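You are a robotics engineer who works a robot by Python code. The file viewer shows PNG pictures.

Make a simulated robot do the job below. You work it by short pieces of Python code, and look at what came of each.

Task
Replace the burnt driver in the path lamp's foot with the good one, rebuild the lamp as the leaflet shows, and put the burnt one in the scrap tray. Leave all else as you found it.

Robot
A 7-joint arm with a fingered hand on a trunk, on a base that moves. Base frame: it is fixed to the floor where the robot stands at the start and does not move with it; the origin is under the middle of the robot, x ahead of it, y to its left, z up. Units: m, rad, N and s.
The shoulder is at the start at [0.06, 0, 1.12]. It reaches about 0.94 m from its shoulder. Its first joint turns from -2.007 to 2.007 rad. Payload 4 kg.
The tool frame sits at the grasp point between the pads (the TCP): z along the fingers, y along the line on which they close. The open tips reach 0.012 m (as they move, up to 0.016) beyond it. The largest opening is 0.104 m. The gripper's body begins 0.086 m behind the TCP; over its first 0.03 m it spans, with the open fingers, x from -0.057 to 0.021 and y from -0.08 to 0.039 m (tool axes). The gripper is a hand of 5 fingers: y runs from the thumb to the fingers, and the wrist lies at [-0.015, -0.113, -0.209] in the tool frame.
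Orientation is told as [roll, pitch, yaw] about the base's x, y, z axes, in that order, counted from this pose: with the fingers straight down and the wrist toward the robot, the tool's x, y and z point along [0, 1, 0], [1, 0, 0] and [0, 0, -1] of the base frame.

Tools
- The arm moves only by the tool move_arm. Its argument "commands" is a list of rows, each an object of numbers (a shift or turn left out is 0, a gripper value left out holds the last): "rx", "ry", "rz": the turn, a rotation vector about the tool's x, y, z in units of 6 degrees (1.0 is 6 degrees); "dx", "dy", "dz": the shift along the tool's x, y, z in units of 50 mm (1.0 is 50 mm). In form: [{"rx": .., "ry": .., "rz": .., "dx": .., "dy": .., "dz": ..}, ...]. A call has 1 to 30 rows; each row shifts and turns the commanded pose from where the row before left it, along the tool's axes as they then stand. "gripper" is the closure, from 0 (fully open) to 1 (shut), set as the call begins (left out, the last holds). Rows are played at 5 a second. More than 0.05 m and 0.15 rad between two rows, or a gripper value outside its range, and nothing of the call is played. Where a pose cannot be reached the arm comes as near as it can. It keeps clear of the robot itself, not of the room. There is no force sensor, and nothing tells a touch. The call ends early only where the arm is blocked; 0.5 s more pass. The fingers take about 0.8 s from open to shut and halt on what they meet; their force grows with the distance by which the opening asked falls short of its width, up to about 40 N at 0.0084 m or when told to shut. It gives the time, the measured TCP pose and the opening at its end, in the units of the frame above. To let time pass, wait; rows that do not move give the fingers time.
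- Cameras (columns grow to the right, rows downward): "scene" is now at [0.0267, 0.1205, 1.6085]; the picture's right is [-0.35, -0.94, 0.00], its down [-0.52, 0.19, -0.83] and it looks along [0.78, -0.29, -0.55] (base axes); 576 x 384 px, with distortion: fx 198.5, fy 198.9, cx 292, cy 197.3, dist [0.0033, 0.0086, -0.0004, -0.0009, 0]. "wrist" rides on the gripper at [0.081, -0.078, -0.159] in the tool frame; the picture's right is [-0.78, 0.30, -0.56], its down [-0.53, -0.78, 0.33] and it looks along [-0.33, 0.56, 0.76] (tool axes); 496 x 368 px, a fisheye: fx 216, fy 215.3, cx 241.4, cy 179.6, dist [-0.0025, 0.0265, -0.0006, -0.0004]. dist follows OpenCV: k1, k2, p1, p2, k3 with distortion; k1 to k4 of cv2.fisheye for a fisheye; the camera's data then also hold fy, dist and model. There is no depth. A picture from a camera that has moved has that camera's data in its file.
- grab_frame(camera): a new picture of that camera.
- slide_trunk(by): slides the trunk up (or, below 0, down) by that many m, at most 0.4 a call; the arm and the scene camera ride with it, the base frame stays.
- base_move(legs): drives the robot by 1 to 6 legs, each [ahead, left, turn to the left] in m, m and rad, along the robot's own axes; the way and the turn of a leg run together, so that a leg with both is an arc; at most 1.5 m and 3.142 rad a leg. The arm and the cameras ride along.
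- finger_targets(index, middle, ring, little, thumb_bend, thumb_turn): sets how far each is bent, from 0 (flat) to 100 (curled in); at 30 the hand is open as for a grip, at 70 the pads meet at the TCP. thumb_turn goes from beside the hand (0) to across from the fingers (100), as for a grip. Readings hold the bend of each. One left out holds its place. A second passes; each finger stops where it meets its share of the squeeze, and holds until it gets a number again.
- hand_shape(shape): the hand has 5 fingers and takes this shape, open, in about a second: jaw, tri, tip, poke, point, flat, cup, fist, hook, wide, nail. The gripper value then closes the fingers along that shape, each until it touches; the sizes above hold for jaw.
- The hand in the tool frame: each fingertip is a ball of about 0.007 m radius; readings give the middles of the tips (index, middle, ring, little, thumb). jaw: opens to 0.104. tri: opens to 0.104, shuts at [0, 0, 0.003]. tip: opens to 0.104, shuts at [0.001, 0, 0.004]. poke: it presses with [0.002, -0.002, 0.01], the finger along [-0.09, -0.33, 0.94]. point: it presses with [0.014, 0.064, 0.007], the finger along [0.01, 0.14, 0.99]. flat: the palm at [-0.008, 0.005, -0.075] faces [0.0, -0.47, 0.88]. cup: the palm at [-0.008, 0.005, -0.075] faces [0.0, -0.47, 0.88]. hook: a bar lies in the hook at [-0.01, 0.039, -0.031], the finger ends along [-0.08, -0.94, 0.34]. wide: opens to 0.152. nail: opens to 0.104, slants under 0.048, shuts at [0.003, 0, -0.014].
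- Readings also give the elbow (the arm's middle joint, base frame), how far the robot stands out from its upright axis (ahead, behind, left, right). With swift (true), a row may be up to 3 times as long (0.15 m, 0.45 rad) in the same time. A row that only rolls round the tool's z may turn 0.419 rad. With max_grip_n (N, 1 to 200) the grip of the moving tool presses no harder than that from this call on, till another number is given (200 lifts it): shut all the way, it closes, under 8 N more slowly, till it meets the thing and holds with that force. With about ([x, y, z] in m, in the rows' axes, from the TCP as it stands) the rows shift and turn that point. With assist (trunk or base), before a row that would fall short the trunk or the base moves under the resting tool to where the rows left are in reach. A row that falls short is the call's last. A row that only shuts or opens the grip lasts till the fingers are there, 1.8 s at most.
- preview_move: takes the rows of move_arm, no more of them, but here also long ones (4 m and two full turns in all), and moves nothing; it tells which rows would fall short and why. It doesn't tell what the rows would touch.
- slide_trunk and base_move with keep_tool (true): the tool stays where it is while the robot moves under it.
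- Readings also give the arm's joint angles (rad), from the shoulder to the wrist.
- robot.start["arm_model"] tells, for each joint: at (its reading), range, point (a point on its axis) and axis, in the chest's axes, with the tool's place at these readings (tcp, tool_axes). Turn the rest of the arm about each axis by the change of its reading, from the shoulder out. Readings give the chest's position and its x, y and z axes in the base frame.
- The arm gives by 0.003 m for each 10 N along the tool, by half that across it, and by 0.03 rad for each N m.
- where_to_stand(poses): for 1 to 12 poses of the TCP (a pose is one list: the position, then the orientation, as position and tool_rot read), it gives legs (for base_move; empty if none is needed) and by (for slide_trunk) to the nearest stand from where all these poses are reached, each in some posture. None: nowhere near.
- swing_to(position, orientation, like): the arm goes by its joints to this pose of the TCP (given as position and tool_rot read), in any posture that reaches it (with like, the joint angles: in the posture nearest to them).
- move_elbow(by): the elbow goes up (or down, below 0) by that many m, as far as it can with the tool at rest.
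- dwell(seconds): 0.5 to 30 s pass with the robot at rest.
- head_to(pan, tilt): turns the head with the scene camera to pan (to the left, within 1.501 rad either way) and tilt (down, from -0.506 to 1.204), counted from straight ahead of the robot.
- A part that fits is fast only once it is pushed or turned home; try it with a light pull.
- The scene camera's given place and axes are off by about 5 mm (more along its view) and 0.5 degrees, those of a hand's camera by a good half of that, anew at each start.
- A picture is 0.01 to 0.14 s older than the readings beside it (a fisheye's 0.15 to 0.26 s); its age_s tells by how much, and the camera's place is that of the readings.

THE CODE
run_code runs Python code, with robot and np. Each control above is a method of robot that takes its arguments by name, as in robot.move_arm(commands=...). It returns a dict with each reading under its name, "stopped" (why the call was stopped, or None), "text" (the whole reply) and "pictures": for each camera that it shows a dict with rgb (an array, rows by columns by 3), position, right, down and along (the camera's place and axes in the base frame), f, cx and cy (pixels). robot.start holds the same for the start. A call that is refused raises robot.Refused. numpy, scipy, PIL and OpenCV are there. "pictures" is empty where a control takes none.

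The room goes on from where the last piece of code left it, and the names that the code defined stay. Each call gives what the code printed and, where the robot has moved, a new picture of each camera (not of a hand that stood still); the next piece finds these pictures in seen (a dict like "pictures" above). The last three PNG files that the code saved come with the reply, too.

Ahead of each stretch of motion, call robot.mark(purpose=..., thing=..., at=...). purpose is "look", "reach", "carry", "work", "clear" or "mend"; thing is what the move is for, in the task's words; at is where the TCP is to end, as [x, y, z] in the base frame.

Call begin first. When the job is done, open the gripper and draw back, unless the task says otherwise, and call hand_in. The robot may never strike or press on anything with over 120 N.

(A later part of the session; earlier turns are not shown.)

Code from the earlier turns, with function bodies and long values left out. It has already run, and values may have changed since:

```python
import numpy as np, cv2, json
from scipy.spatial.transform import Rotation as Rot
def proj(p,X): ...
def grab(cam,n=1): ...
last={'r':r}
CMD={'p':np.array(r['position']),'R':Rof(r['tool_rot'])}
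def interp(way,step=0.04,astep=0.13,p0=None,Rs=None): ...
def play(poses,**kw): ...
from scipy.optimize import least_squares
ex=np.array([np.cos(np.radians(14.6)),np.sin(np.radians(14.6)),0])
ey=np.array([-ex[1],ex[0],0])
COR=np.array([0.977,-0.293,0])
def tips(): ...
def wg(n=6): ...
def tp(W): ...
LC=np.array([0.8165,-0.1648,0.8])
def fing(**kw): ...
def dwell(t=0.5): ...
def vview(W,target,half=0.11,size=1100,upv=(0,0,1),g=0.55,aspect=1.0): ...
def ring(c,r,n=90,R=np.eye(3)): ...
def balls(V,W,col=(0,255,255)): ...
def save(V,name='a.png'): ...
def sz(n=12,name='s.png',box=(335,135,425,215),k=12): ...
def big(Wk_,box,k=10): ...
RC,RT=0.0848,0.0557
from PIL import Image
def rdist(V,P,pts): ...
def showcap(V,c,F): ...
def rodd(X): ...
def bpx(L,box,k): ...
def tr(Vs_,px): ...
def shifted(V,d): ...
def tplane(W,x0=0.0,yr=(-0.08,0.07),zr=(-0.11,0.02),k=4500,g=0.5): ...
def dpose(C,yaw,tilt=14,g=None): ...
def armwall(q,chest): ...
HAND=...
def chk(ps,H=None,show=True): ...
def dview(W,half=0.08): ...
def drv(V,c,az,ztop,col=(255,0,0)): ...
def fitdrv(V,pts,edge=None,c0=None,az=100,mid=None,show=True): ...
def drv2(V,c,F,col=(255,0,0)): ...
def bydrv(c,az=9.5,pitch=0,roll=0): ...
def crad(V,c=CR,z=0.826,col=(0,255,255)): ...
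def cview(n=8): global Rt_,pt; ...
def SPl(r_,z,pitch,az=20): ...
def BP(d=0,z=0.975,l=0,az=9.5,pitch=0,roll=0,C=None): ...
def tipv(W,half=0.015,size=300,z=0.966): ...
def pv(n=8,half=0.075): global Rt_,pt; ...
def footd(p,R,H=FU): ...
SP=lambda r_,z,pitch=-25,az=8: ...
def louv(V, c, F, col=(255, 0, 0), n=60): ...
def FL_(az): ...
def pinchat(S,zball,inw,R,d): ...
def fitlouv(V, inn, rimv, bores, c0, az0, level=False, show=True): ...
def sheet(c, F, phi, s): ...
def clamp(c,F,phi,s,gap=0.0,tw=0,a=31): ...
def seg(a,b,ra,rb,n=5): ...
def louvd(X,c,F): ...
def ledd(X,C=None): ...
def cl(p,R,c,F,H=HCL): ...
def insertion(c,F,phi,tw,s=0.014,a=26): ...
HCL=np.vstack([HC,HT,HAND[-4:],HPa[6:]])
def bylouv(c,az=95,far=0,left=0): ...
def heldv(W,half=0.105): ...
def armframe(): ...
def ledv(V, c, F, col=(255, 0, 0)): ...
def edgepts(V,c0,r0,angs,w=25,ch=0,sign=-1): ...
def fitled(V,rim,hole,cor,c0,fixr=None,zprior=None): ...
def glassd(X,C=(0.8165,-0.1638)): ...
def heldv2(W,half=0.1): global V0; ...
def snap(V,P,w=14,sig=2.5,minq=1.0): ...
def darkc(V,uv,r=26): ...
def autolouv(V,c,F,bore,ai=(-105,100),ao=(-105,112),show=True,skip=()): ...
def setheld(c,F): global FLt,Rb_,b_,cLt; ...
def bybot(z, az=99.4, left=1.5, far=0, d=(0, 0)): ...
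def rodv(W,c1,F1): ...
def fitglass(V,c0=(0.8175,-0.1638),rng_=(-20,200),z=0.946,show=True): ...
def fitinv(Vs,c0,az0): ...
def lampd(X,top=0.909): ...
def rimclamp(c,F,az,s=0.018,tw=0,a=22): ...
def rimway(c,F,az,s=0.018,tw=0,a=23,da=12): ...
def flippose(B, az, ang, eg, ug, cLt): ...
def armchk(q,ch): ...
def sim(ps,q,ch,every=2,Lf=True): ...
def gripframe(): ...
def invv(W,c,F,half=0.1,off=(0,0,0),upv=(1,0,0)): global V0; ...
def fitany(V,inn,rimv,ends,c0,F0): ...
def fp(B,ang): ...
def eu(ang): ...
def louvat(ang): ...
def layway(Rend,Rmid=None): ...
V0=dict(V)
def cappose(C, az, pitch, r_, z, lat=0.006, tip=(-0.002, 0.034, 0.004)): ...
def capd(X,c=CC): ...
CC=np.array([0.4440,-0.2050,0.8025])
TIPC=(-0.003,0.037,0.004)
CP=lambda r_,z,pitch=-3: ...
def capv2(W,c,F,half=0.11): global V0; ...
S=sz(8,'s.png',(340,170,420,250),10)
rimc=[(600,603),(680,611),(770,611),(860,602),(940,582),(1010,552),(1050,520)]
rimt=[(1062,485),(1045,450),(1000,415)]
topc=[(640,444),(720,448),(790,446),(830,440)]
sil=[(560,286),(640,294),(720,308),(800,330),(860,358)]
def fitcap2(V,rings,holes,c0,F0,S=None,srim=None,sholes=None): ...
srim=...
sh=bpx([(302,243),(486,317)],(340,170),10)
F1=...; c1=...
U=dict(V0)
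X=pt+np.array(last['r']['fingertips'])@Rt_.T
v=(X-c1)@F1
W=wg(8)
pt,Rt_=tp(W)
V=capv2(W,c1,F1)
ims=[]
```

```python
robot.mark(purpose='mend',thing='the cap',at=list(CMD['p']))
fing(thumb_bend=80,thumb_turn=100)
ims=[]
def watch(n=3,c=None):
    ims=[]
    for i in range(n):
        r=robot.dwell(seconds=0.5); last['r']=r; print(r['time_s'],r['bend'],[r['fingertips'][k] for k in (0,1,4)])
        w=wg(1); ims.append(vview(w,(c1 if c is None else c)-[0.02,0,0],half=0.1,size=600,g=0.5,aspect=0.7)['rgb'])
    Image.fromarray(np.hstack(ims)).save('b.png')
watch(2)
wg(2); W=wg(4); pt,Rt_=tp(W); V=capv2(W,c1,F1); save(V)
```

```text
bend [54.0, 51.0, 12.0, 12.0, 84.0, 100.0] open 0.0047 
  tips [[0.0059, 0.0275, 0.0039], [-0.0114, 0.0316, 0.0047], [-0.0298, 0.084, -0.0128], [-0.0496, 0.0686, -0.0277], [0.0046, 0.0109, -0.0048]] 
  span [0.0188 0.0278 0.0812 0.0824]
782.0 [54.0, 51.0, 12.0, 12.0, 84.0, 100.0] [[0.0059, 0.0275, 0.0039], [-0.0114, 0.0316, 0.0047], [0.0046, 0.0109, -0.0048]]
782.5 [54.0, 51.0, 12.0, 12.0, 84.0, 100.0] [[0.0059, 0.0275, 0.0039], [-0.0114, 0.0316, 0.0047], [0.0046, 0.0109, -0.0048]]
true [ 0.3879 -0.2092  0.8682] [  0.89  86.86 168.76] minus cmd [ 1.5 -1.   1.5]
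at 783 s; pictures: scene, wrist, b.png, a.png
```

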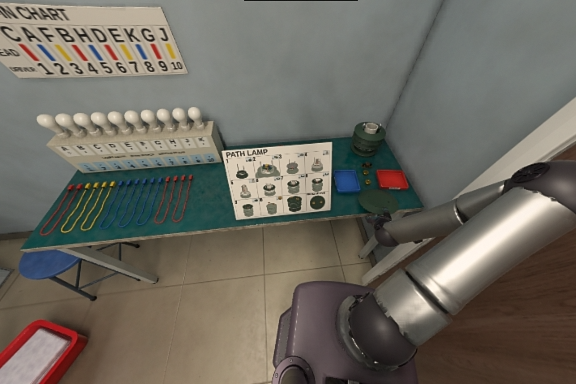

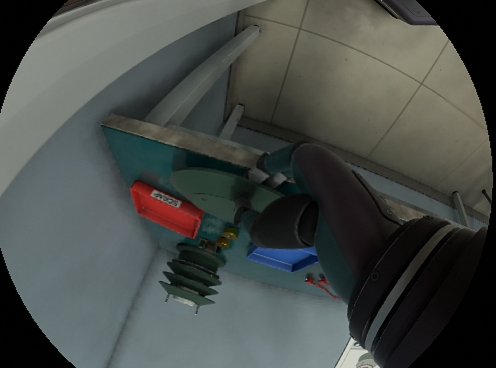

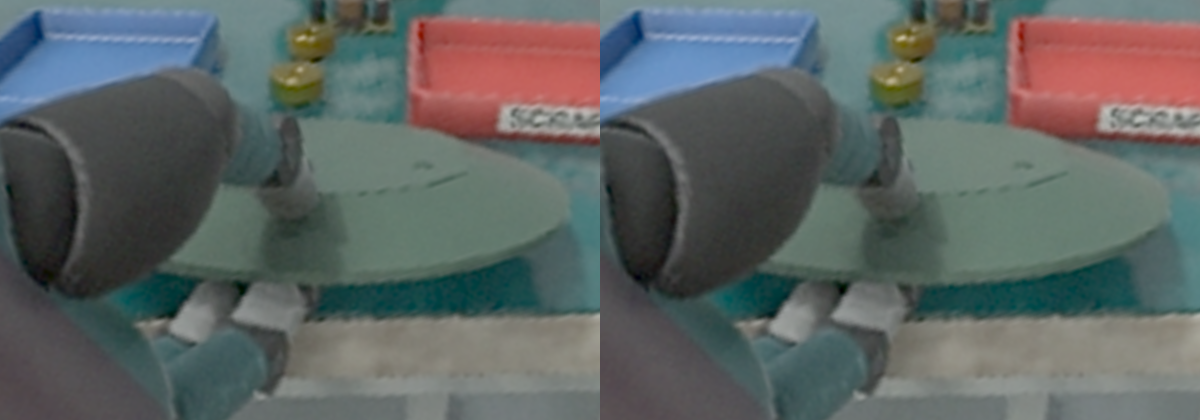

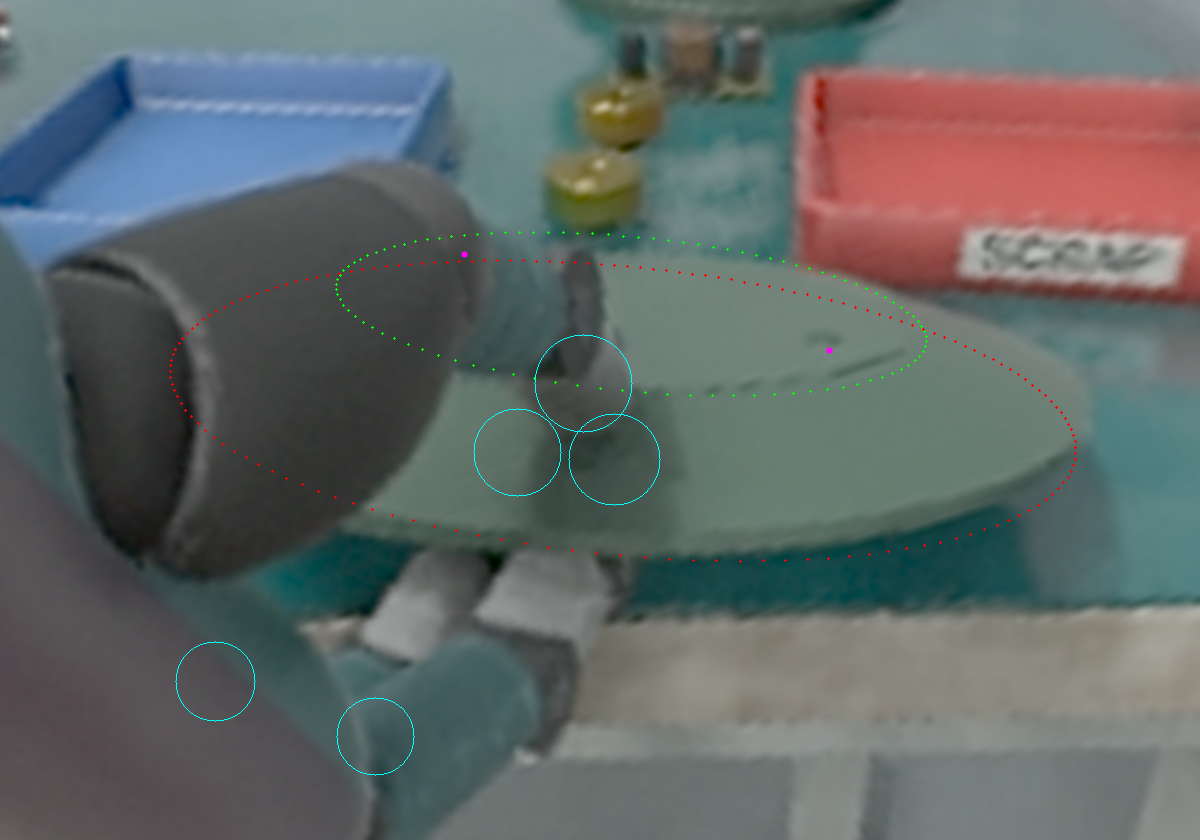

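```python
fing(index=62,middle=57)
watch(2)
wg(2); W=wg(4); pt,Rt_=tp(W); V=capv2(W,c1,F1); save(V); S=sz(8,'s.png',(340,170,420,250),10)
```

```text
bend [55.0, 56.0, 12.0, 12.0, 82.0, 100.0] open 0.0025 
  tips [[0.007, 0.024, 0.0065], [-0.011, 0.0261, 0.0045], [-0.0298, 0.084, -0.0128], [-0.0496, 0.0686, -0.0277], [0.0046, 0.0109, -0.0048]] 
  span [0.0175 0.0237 0.0812 0.0824]
784.4 [55.0, 55.0, 12.0, 12.0, 82.0, 100.0] [[0.0065, 0.0254, 0.0062], [-0.011, 0.0261, 0.0045], [0.0034, 0.0108, -0.0068]]
784.9 [55.0, 56.0, 12.0, 12.0, 79.0, 100.0] [[0.0059, 0.0235, 0.005], [-0.01, 0.0248, 0.0042], [0.0042, 0.01, -0.0057]]
true [ 0.388  -0.2091  0.8681] [  1.31  86.8  169.18] minus cmd [ 1.5 -0.9  1.4]
at 785 s; pictures: scene, wrist, b.png, a.png, s.png
```

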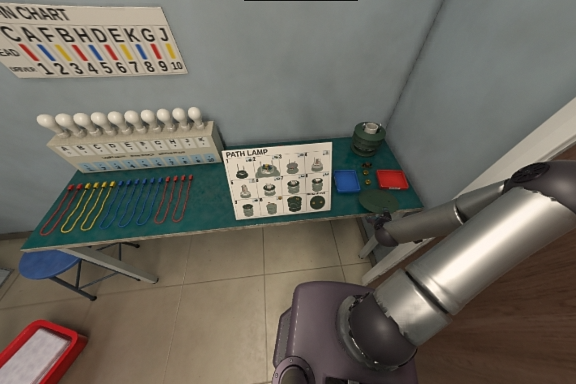

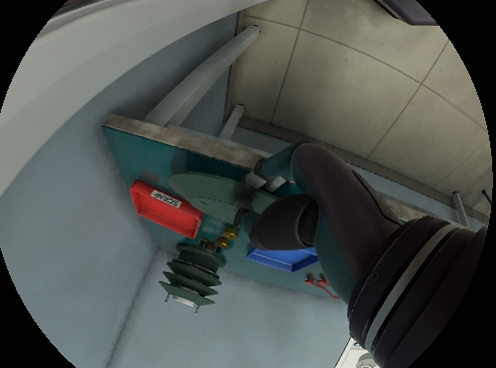

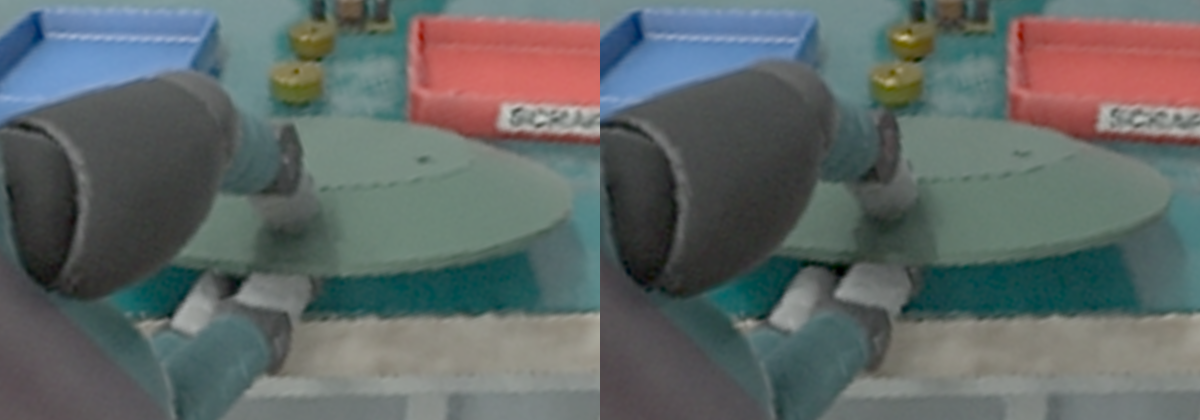

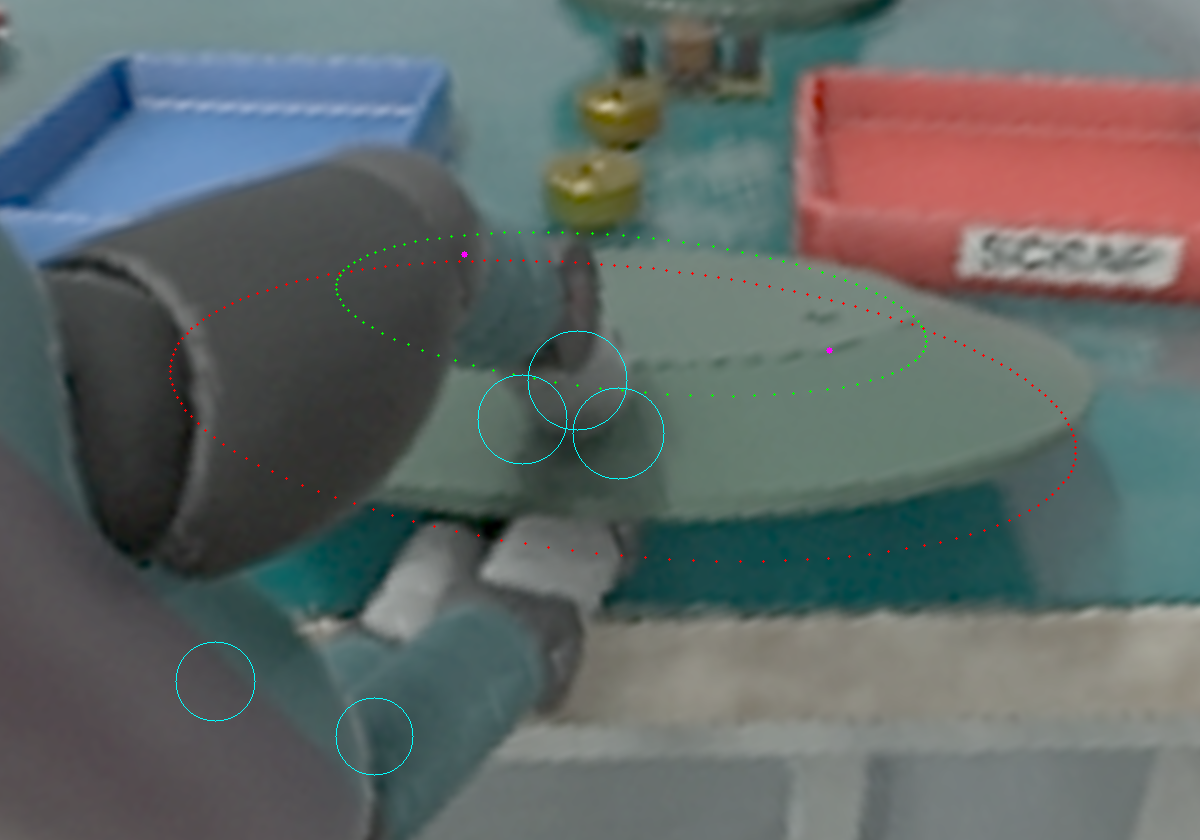

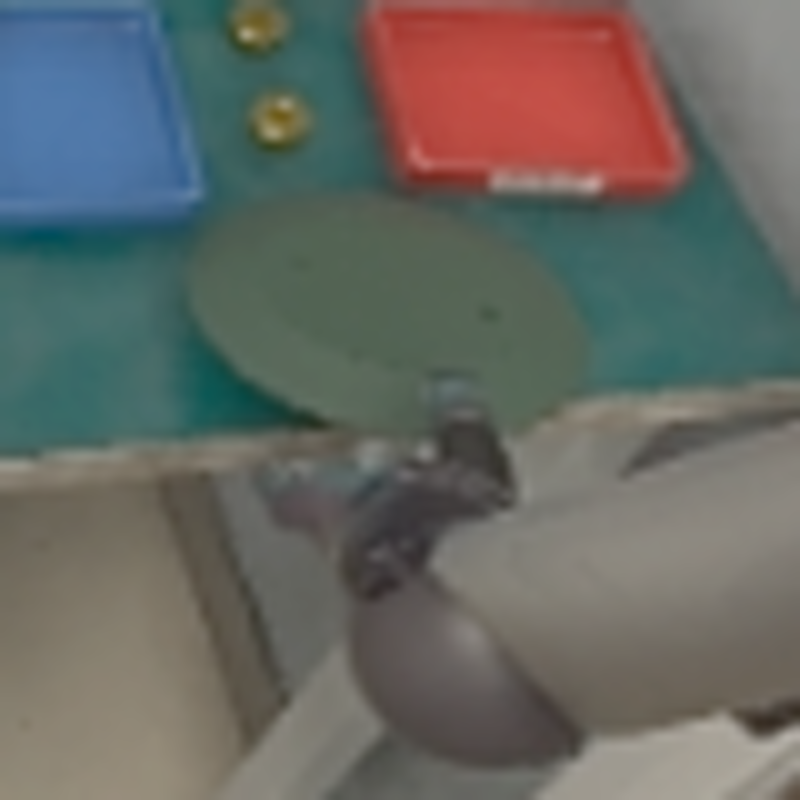

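```python
def tipup(dp,deg,tip=(0,0.024,0.004)):
    R=CMD['R']; R2=R@Rot.from_rotvec([np.radians(deg),0,0]).as_matrix()
    if R2[2,2]<R[2,2] and deg>0: R2=R@Rot.from_rotvec([-np.radians(deg),0,0]).as_matrix()
    return CMD['p']+R@np.array(tip)-R2@np.array(tip)+np.array(dp),R2
robot.mark(purpose='carry',thing='the cap',at=[float(v) for v in cappose(LC,17.5,10,0.058,0.95,0.013,TIPC)[0]])
r=robot.move_arm(commands=[dict(dx=0.0)],max_grip_n=38); last['r']=r
fing(index=62,middle=58)
w_=tipup([0.002,0,0.012],10); ps=interp([w_],step=0.004,astep=0.035); play(ps+[ps[-1]]); tips()
watch(3)
wg(2); W=wg(4); pt,Rt_=tp(W); V=capv2(W,c1+[0,0,0.015],F1); save(V); S=sz(8,'s.png',(340,170,420,250),10)
```

```text
bend [59.0, 58.0, 12.0, 12.0, 81.0, 100.0] open 0.0 
  tips [[0.0069, 0.022, 0.004], [-0.0089, 0.0236, 0.0024], [-0.0298, 0.084, -0.0128], [-0.0496, 0.0686, -0.0277], [0.0048, 0.0084, -0.0021]] 
  span [0.0151 0.021  0.0838 0.0851]
t 789.0 pos [0.3799, -0.2072, 0.8757] rpy [178.1  84.6 -13.6] open 0.0003 stopped None
   q [0.84, 1.068, 0.463, 2.267, -0.112, -1.063, 2.644] elbow [0.1329, -0.2884, 1.2879] bend [59.0, 52.0, 14.0, 12.0, 80.0, 100.0]
   err mm [-4.5  0.2 -2.1] deg [0.14 1.58 0.28]
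tips [[0.0069, 0.022, 0.004], [-0.0114, 0.0303, 0.0046], [-0.0302, 0.0819, -0.0098], [-0.0496, 0.0686, -0.0277], [0.0033, 0.0115, -0.0057]] open 0.0003
789.5 [59.0, 55.0, 9.0, 12.0, 80.0, 100.0] [[0.0077, 0.0212, 0.0035], [-0.012, 0.0258, 0.0046], [0.0042, 0.0072, -0.0025]]
790.0 [59.0, 54.0, 10.0, 12.0, 79.0, 100.0] [[0.0077, 0.0212, 0.0035], [-0.0121, 0.0264, 0.0052], [0.0039, 0.0077, -0.0041]]
790.5 [59.0, 54.0, 10.0, 12.0, 78.0, 100.0] [[0.0077, 0.0212, 0.0035], [-0.0121, 0.0264, 0.0052], [0.0039, 0.0077, -0.0041]]
true [ 0.3822 -0.2093  0.8782] [177.9   84.09 -14.01] minus cmd [-2.1 -1.9  0.4]
at 790 s; pictures: scene, wrist, b.png, a.png, s.png
```

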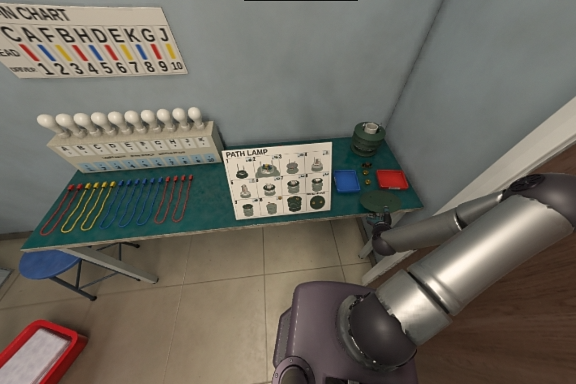

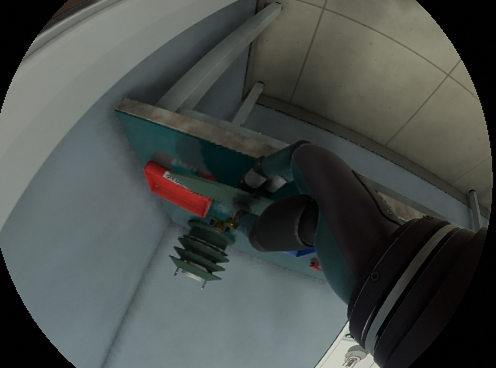

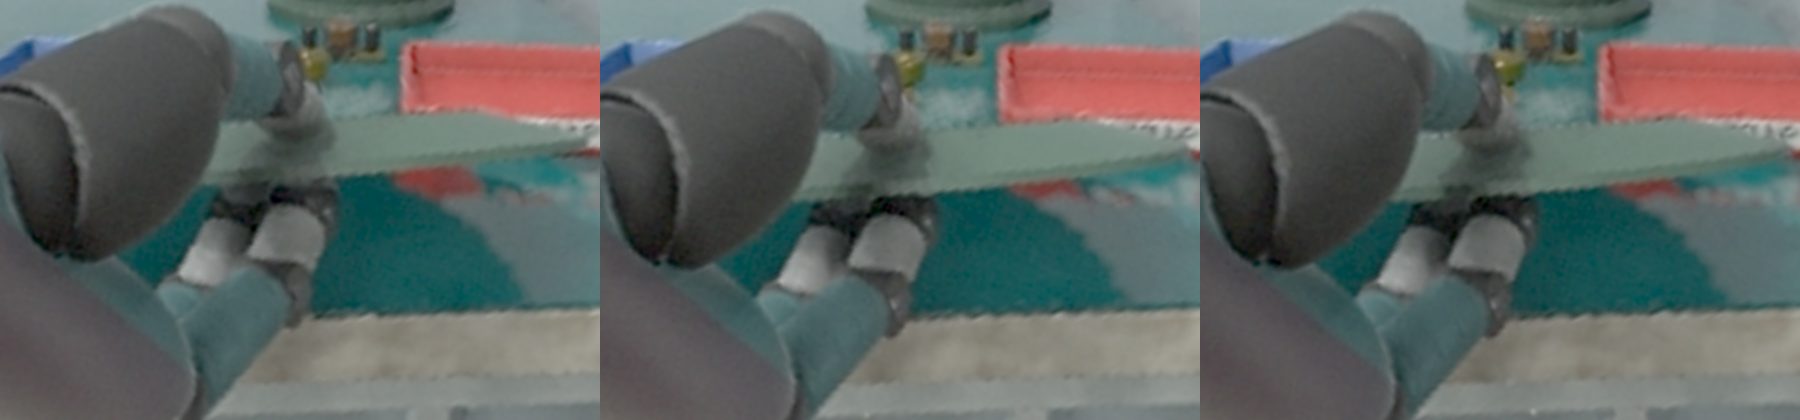

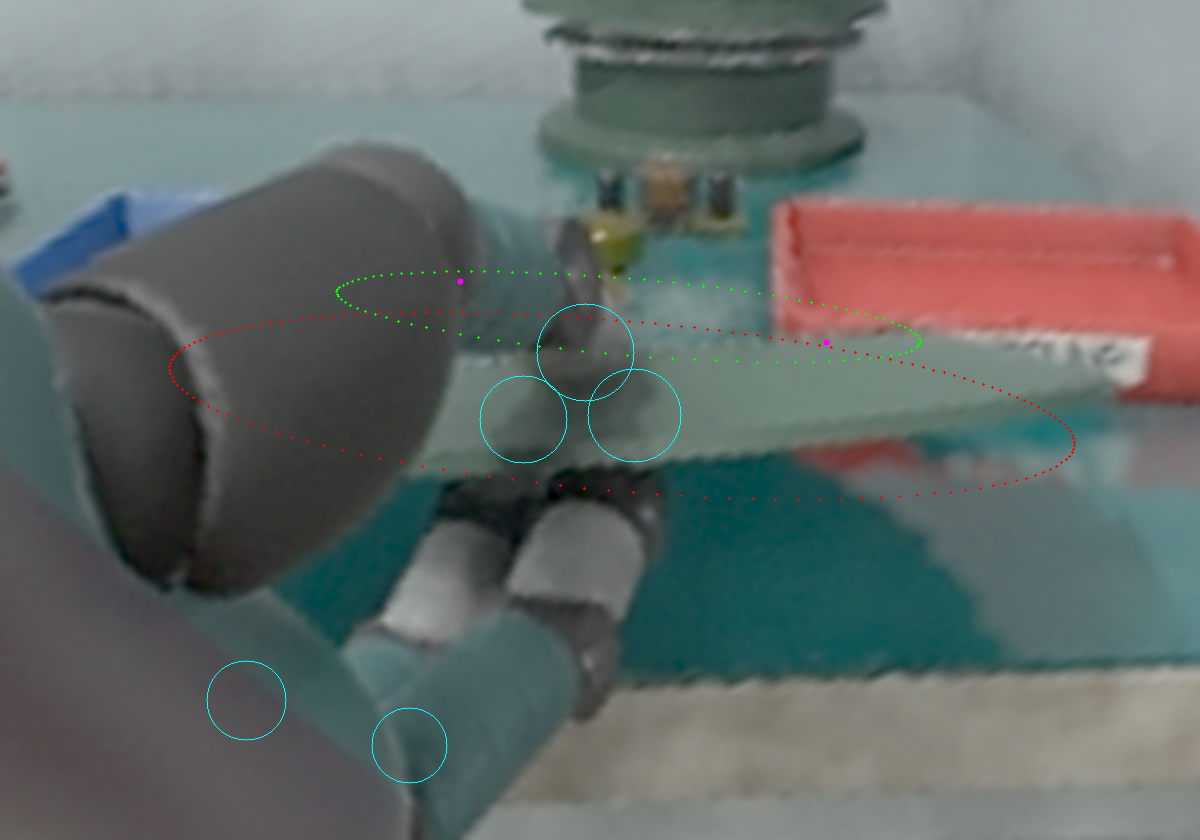

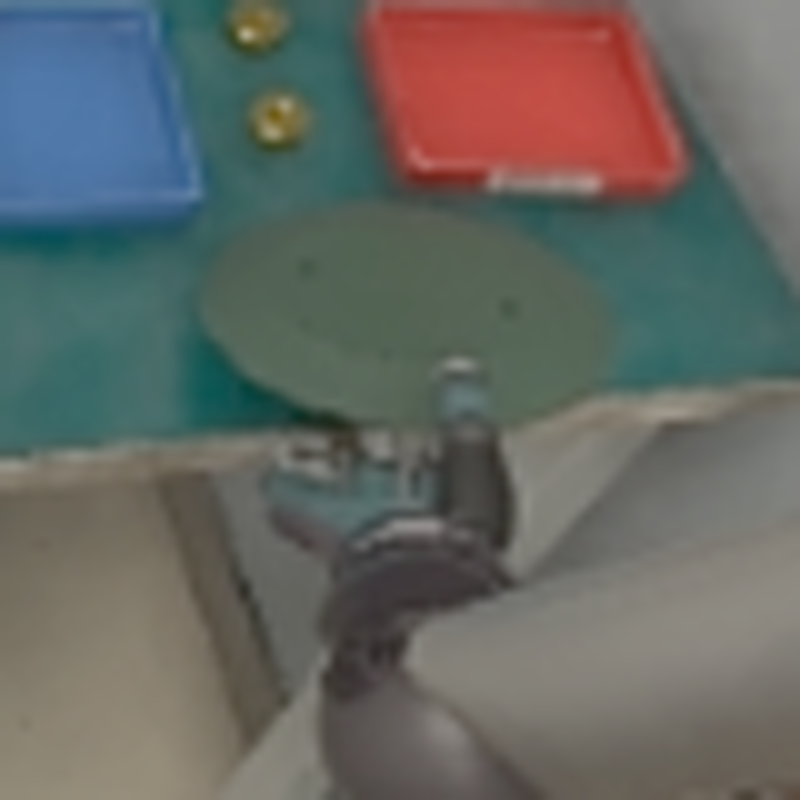

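```python
import linecache, inspect
W=wg(2); W=wg(6); p_,R_=tp(W)
r=last['r']; print(r['text'])
S=grab('scene',8)
Image.fromarray(cv2.resize((255*(W['rgb']/255.)**0.55).astype(np.uint8),None,fx=2.4,fy=2.4,interpolation=cv2.INTER_CUBIC)).save('a.png')
Image.fromarray(cv2.resize((255*(S['rgb']/255.)**0.6).astype(np.uint8),None,fx=2.2,fy=2.2,interpolation=cv2.INTER_CUBIC)).save('s.png')
V=vview(W,np.array([0.43,-0.21,0.84]),half=0.12,size=1200,g=0.5,aspect=0.75); balls(V,W); Image.fromarray(V['rgb']).save('b.png')
for k,t in enumerate(r['fingertips']): print(k,(p_+R_@np.array(t)).round(4))
print(ex,ey,COR)
```

```text
true [ 0.3822 -0.2093  0.8782] [177.9   84.09 -14.01] minus cmd [-2.1 -1.9  0.4]
time_s: 790.5
position: [0.3808, -0.2082, 0.8766]
tool_rot: [3.08, 1.472, -0.268]
opening: 0.0012
shape: fingers
bend: [59.0, 54.0, 10.0, 12.0, 78.0, 100.0]
fingertips: [[0.0077, 0.0212, 0.0035], [-0.0121, 0.0264, 0.0052], [-0.0309, 0.0863, -0.0112], [-0.0496, 0.0686, -0.0277], [0.0039, 0.0077, -0.0041]]
joint angles: [0.838, 1.066, 0.464, 2.265, -0.108, -1.066, 2.642]
elbow: [0.131, -0.2893, 1.2894]
trunk travel left (down, up): [-0.699, 0.291]
robot x, y, heading: [-0.1305, -0.0625, 0.001]
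stands out: [0.534, 0.276, 0.276, 0.31]
chest position: [-0.1322, -0.0611, 1.1191]
chest axes: [[1.0, 0.0027, -0.0008], [-0.0027, 1.0, 0.0005], [0.0008, -0.0005, 1.0]]
head pan, tilt: [0.15, 0.951]
0 [ 0.3862 -0.2181  0.8575]
1 [ 0.3924 -0.1992  0.8525]
2 [ 0.3863 -0.1789  0.7911]
3 [ 0.3724 -0.1568  0.807 ]
4 [ 0.3782 -0.2124  0.8702]
[0.96770917 0.25206936 0.        ] [-0.25206936  0.96770917  0.        ] [ 0.977 -0.293  0.   ]
at 790 s; pictures: a.png, s.png, b.png
```

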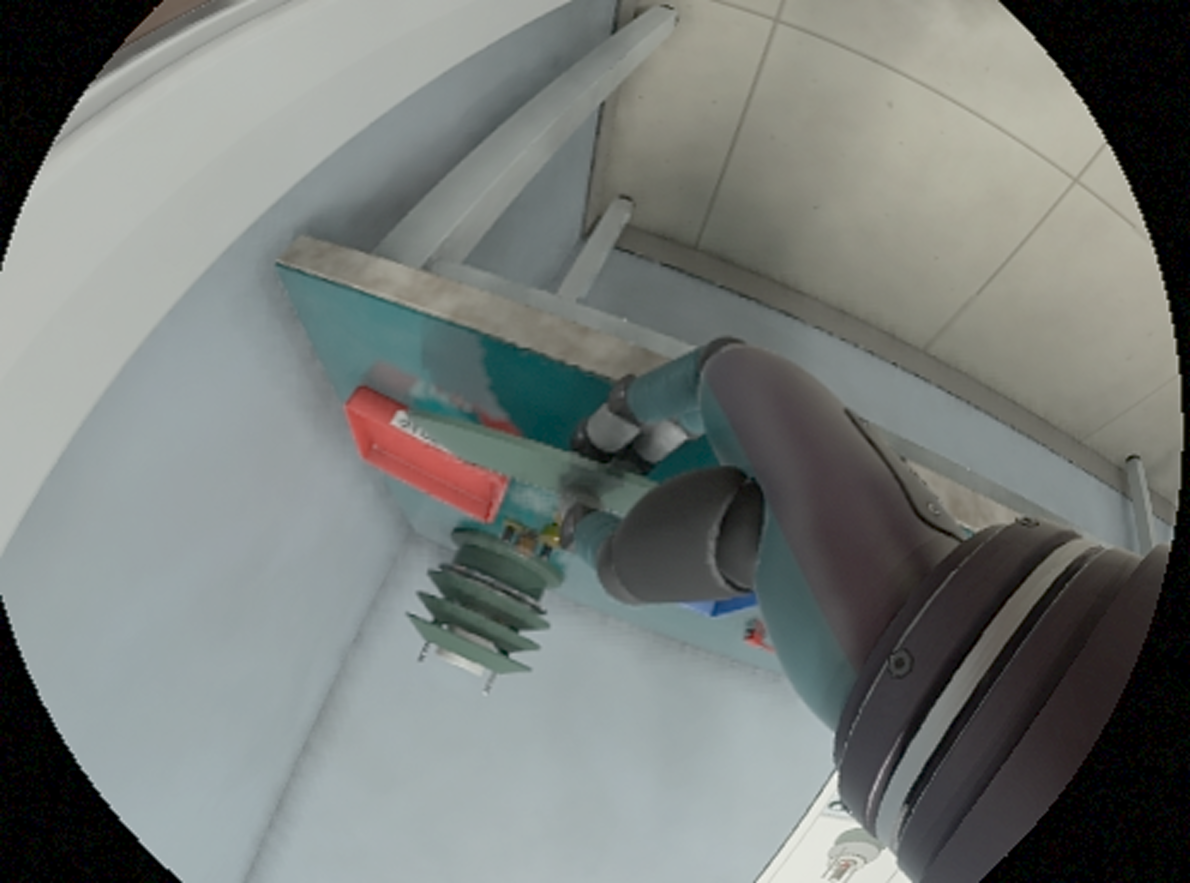

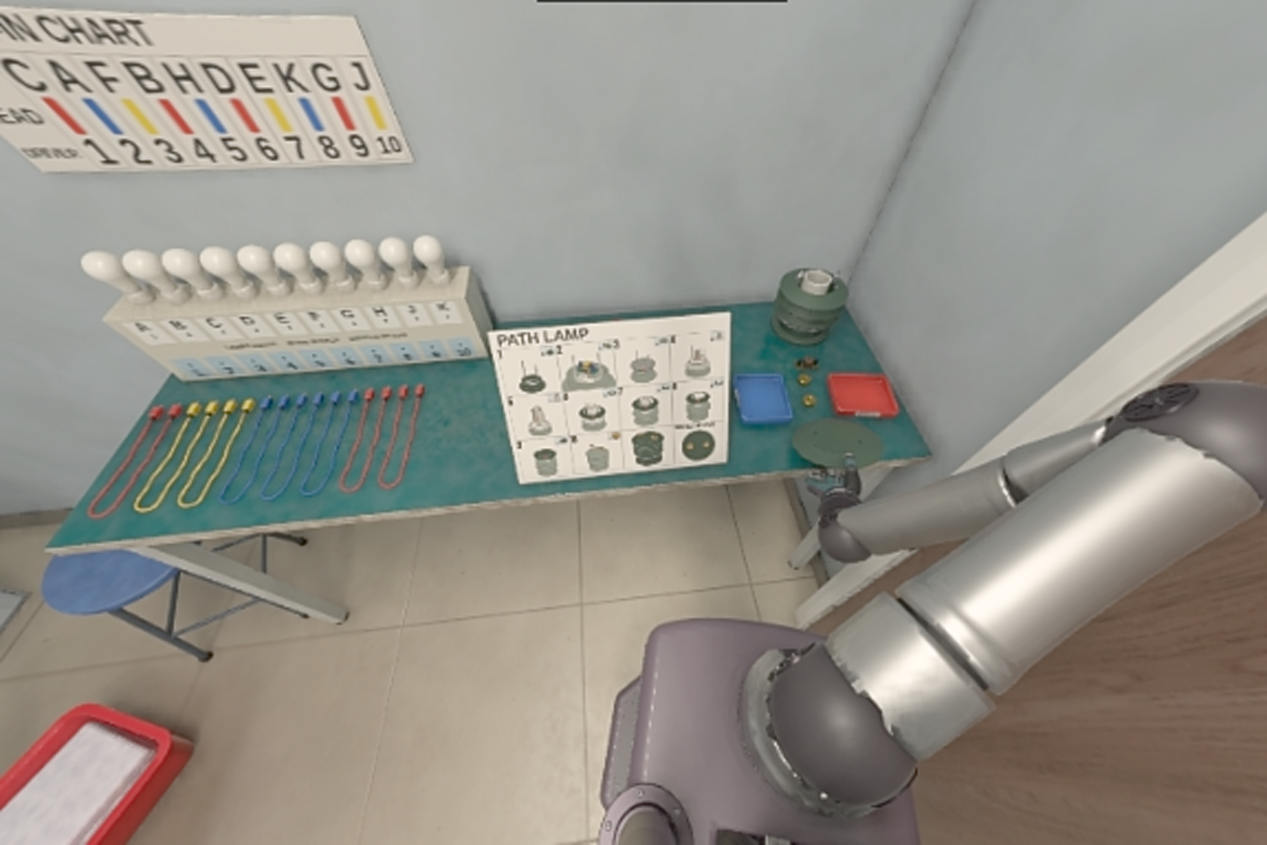

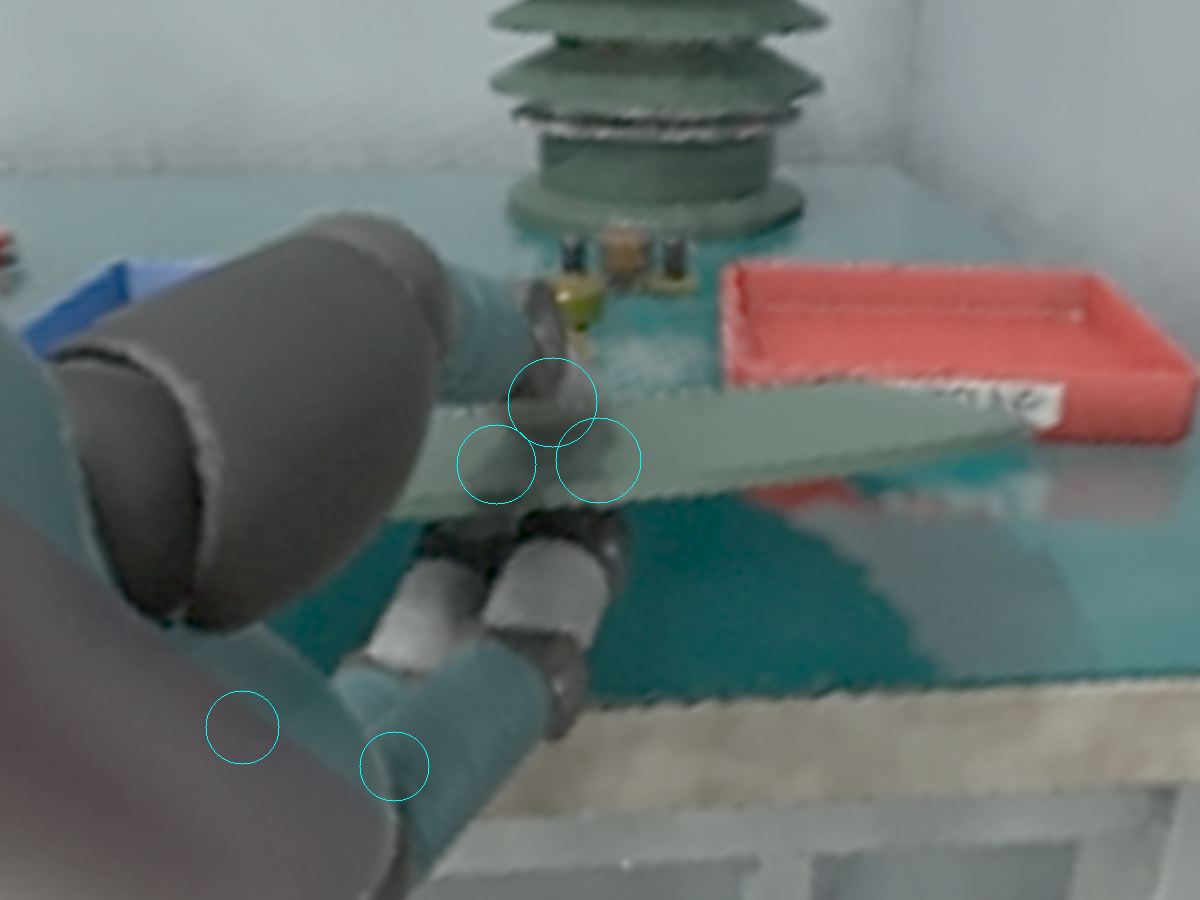

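```python
ks=sorted([k for k in linecache.cache if k.startswith('code')],key=lambda s:int(''.join(ch for ch in s if ch.isdigit()) or 0))
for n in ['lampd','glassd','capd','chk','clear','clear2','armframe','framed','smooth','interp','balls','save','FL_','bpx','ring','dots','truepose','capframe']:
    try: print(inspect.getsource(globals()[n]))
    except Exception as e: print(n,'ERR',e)
hits=[k for k in ks if 'thumb_bend=85' in ''.join(linecache.cache[k][2]) and k not in ks[-3:]]
print(hits)
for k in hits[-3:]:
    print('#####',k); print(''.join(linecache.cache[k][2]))
print(HAND.shape if hasattr(HAND,'shape') else HAND, HCL.shape)
S=sz(10,'s.png',(340,170,420,250),12)
Image.fromarray(big(W,(150,140,320,240),7)).save('b.png')
V=capv2(W,c1+[0,0,0.012],F1); save(V)
```

```text
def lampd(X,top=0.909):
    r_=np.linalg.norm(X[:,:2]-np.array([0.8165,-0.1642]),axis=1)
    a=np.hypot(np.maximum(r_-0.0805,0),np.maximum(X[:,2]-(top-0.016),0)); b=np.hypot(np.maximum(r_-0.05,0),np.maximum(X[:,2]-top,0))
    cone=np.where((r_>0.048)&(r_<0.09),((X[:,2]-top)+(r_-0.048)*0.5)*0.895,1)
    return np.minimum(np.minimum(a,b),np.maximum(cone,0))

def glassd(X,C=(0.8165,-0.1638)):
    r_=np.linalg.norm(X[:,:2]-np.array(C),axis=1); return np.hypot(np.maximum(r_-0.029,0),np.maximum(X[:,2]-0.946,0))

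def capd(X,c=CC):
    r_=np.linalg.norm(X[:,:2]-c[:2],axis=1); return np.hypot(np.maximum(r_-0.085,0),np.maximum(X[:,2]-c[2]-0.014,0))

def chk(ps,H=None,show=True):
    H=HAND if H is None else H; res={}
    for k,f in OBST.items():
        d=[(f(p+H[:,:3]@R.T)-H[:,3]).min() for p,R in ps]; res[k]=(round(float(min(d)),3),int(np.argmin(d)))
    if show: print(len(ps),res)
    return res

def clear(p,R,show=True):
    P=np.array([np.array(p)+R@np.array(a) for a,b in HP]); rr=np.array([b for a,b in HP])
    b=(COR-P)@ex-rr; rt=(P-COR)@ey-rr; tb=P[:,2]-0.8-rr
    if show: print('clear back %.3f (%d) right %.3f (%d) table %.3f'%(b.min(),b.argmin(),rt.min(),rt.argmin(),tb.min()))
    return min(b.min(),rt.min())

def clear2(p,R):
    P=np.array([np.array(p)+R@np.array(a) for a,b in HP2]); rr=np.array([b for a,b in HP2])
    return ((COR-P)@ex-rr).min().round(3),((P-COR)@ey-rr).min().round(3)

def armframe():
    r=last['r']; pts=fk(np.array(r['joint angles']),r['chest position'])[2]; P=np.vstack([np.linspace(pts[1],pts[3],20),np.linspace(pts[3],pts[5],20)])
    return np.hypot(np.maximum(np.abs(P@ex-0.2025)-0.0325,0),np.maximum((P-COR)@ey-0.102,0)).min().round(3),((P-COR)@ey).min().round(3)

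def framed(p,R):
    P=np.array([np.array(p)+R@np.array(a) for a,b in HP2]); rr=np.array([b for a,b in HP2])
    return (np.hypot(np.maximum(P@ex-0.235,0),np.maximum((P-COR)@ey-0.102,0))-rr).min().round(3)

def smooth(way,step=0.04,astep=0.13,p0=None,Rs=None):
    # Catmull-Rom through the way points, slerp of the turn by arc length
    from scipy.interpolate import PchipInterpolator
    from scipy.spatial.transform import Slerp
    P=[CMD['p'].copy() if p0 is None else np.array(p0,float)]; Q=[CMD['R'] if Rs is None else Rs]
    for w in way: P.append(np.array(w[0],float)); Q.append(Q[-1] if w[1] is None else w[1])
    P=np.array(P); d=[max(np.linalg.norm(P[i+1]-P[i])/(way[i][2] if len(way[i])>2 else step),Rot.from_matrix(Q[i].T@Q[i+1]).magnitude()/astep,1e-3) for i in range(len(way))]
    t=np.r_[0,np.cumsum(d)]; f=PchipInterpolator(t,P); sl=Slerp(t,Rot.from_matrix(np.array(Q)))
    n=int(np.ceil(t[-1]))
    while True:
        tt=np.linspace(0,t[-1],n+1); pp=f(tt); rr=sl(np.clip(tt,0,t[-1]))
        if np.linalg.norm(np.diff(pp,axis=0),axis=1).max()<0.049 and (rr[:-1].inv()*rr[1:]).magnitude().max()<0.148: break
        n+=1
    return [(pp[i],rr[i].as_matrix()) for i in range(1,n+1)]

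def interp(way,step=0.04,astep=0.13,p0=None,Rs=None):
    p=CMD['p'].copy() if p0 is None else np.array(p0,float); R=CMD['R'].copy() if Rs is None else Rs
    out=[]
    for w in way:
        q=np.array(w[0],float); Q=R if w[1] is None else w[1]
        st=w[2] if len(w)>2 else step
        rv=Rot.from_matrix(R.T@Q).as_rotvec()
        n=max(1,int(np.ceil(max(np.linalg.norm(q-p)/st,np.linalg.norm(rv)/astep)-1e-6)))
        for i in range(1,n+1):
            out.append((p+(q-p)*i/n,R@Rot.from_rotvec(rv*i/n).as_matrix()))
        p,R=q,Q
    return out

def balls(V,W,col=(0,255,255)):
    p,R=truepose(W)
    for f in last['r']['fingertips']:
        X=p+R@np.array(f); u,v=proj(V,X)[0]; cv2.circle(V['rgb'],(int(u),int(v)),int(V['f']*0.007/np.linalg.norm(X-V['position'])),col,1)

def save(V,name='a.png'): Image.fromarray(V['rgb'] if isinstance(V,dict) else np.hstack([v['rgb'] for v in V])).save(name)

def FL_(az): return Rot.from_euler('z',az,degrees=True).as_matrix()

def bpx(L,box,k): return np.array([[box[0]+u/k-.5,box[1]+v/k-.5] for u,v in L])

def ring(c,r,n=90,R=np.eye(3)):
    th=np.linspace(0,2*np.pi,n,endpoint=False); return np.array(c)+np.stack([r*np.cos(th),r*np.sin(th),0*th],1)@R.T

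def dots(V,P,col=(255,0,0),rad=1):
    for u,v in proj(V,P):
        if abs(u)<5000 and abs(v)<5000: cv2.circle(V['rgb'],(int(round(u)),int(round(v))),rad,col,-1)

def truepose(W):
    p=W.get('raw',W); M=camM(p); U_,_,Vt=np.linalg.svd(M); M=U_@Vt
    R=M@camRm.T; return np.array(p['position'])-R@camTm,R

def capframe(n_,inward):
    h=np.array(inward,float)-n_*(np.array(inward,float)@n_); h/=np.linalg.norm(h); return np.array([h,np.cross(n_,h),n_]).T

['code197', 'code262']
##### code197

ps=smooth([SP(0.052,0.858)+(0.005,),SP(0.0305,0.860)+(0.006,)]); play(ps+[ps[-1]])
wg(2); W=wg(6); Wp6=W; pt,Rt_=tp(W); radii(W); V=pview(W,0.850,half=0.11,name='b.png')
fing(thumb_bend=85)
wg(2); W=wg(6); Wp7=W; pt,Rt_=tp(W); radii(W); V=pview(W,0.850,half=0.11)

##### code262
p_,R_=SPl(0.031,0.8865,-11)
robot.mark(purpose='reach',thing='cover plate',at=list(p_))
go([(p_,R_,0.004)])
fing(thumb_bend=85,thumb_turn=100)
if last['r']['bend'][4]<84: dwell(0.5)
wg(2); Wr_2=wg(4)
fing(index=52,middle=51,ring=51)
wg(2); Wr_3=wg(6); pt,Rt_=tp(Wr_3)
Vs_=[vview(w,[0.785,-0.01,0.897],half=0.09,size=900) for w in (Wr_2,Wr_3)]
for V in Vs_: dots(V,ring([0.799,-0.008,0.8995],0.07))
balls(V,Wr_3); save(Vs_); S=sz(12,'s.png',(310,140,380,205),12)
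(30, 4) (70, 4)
at 790 s; pictures: s.png, b.png, a.png
```

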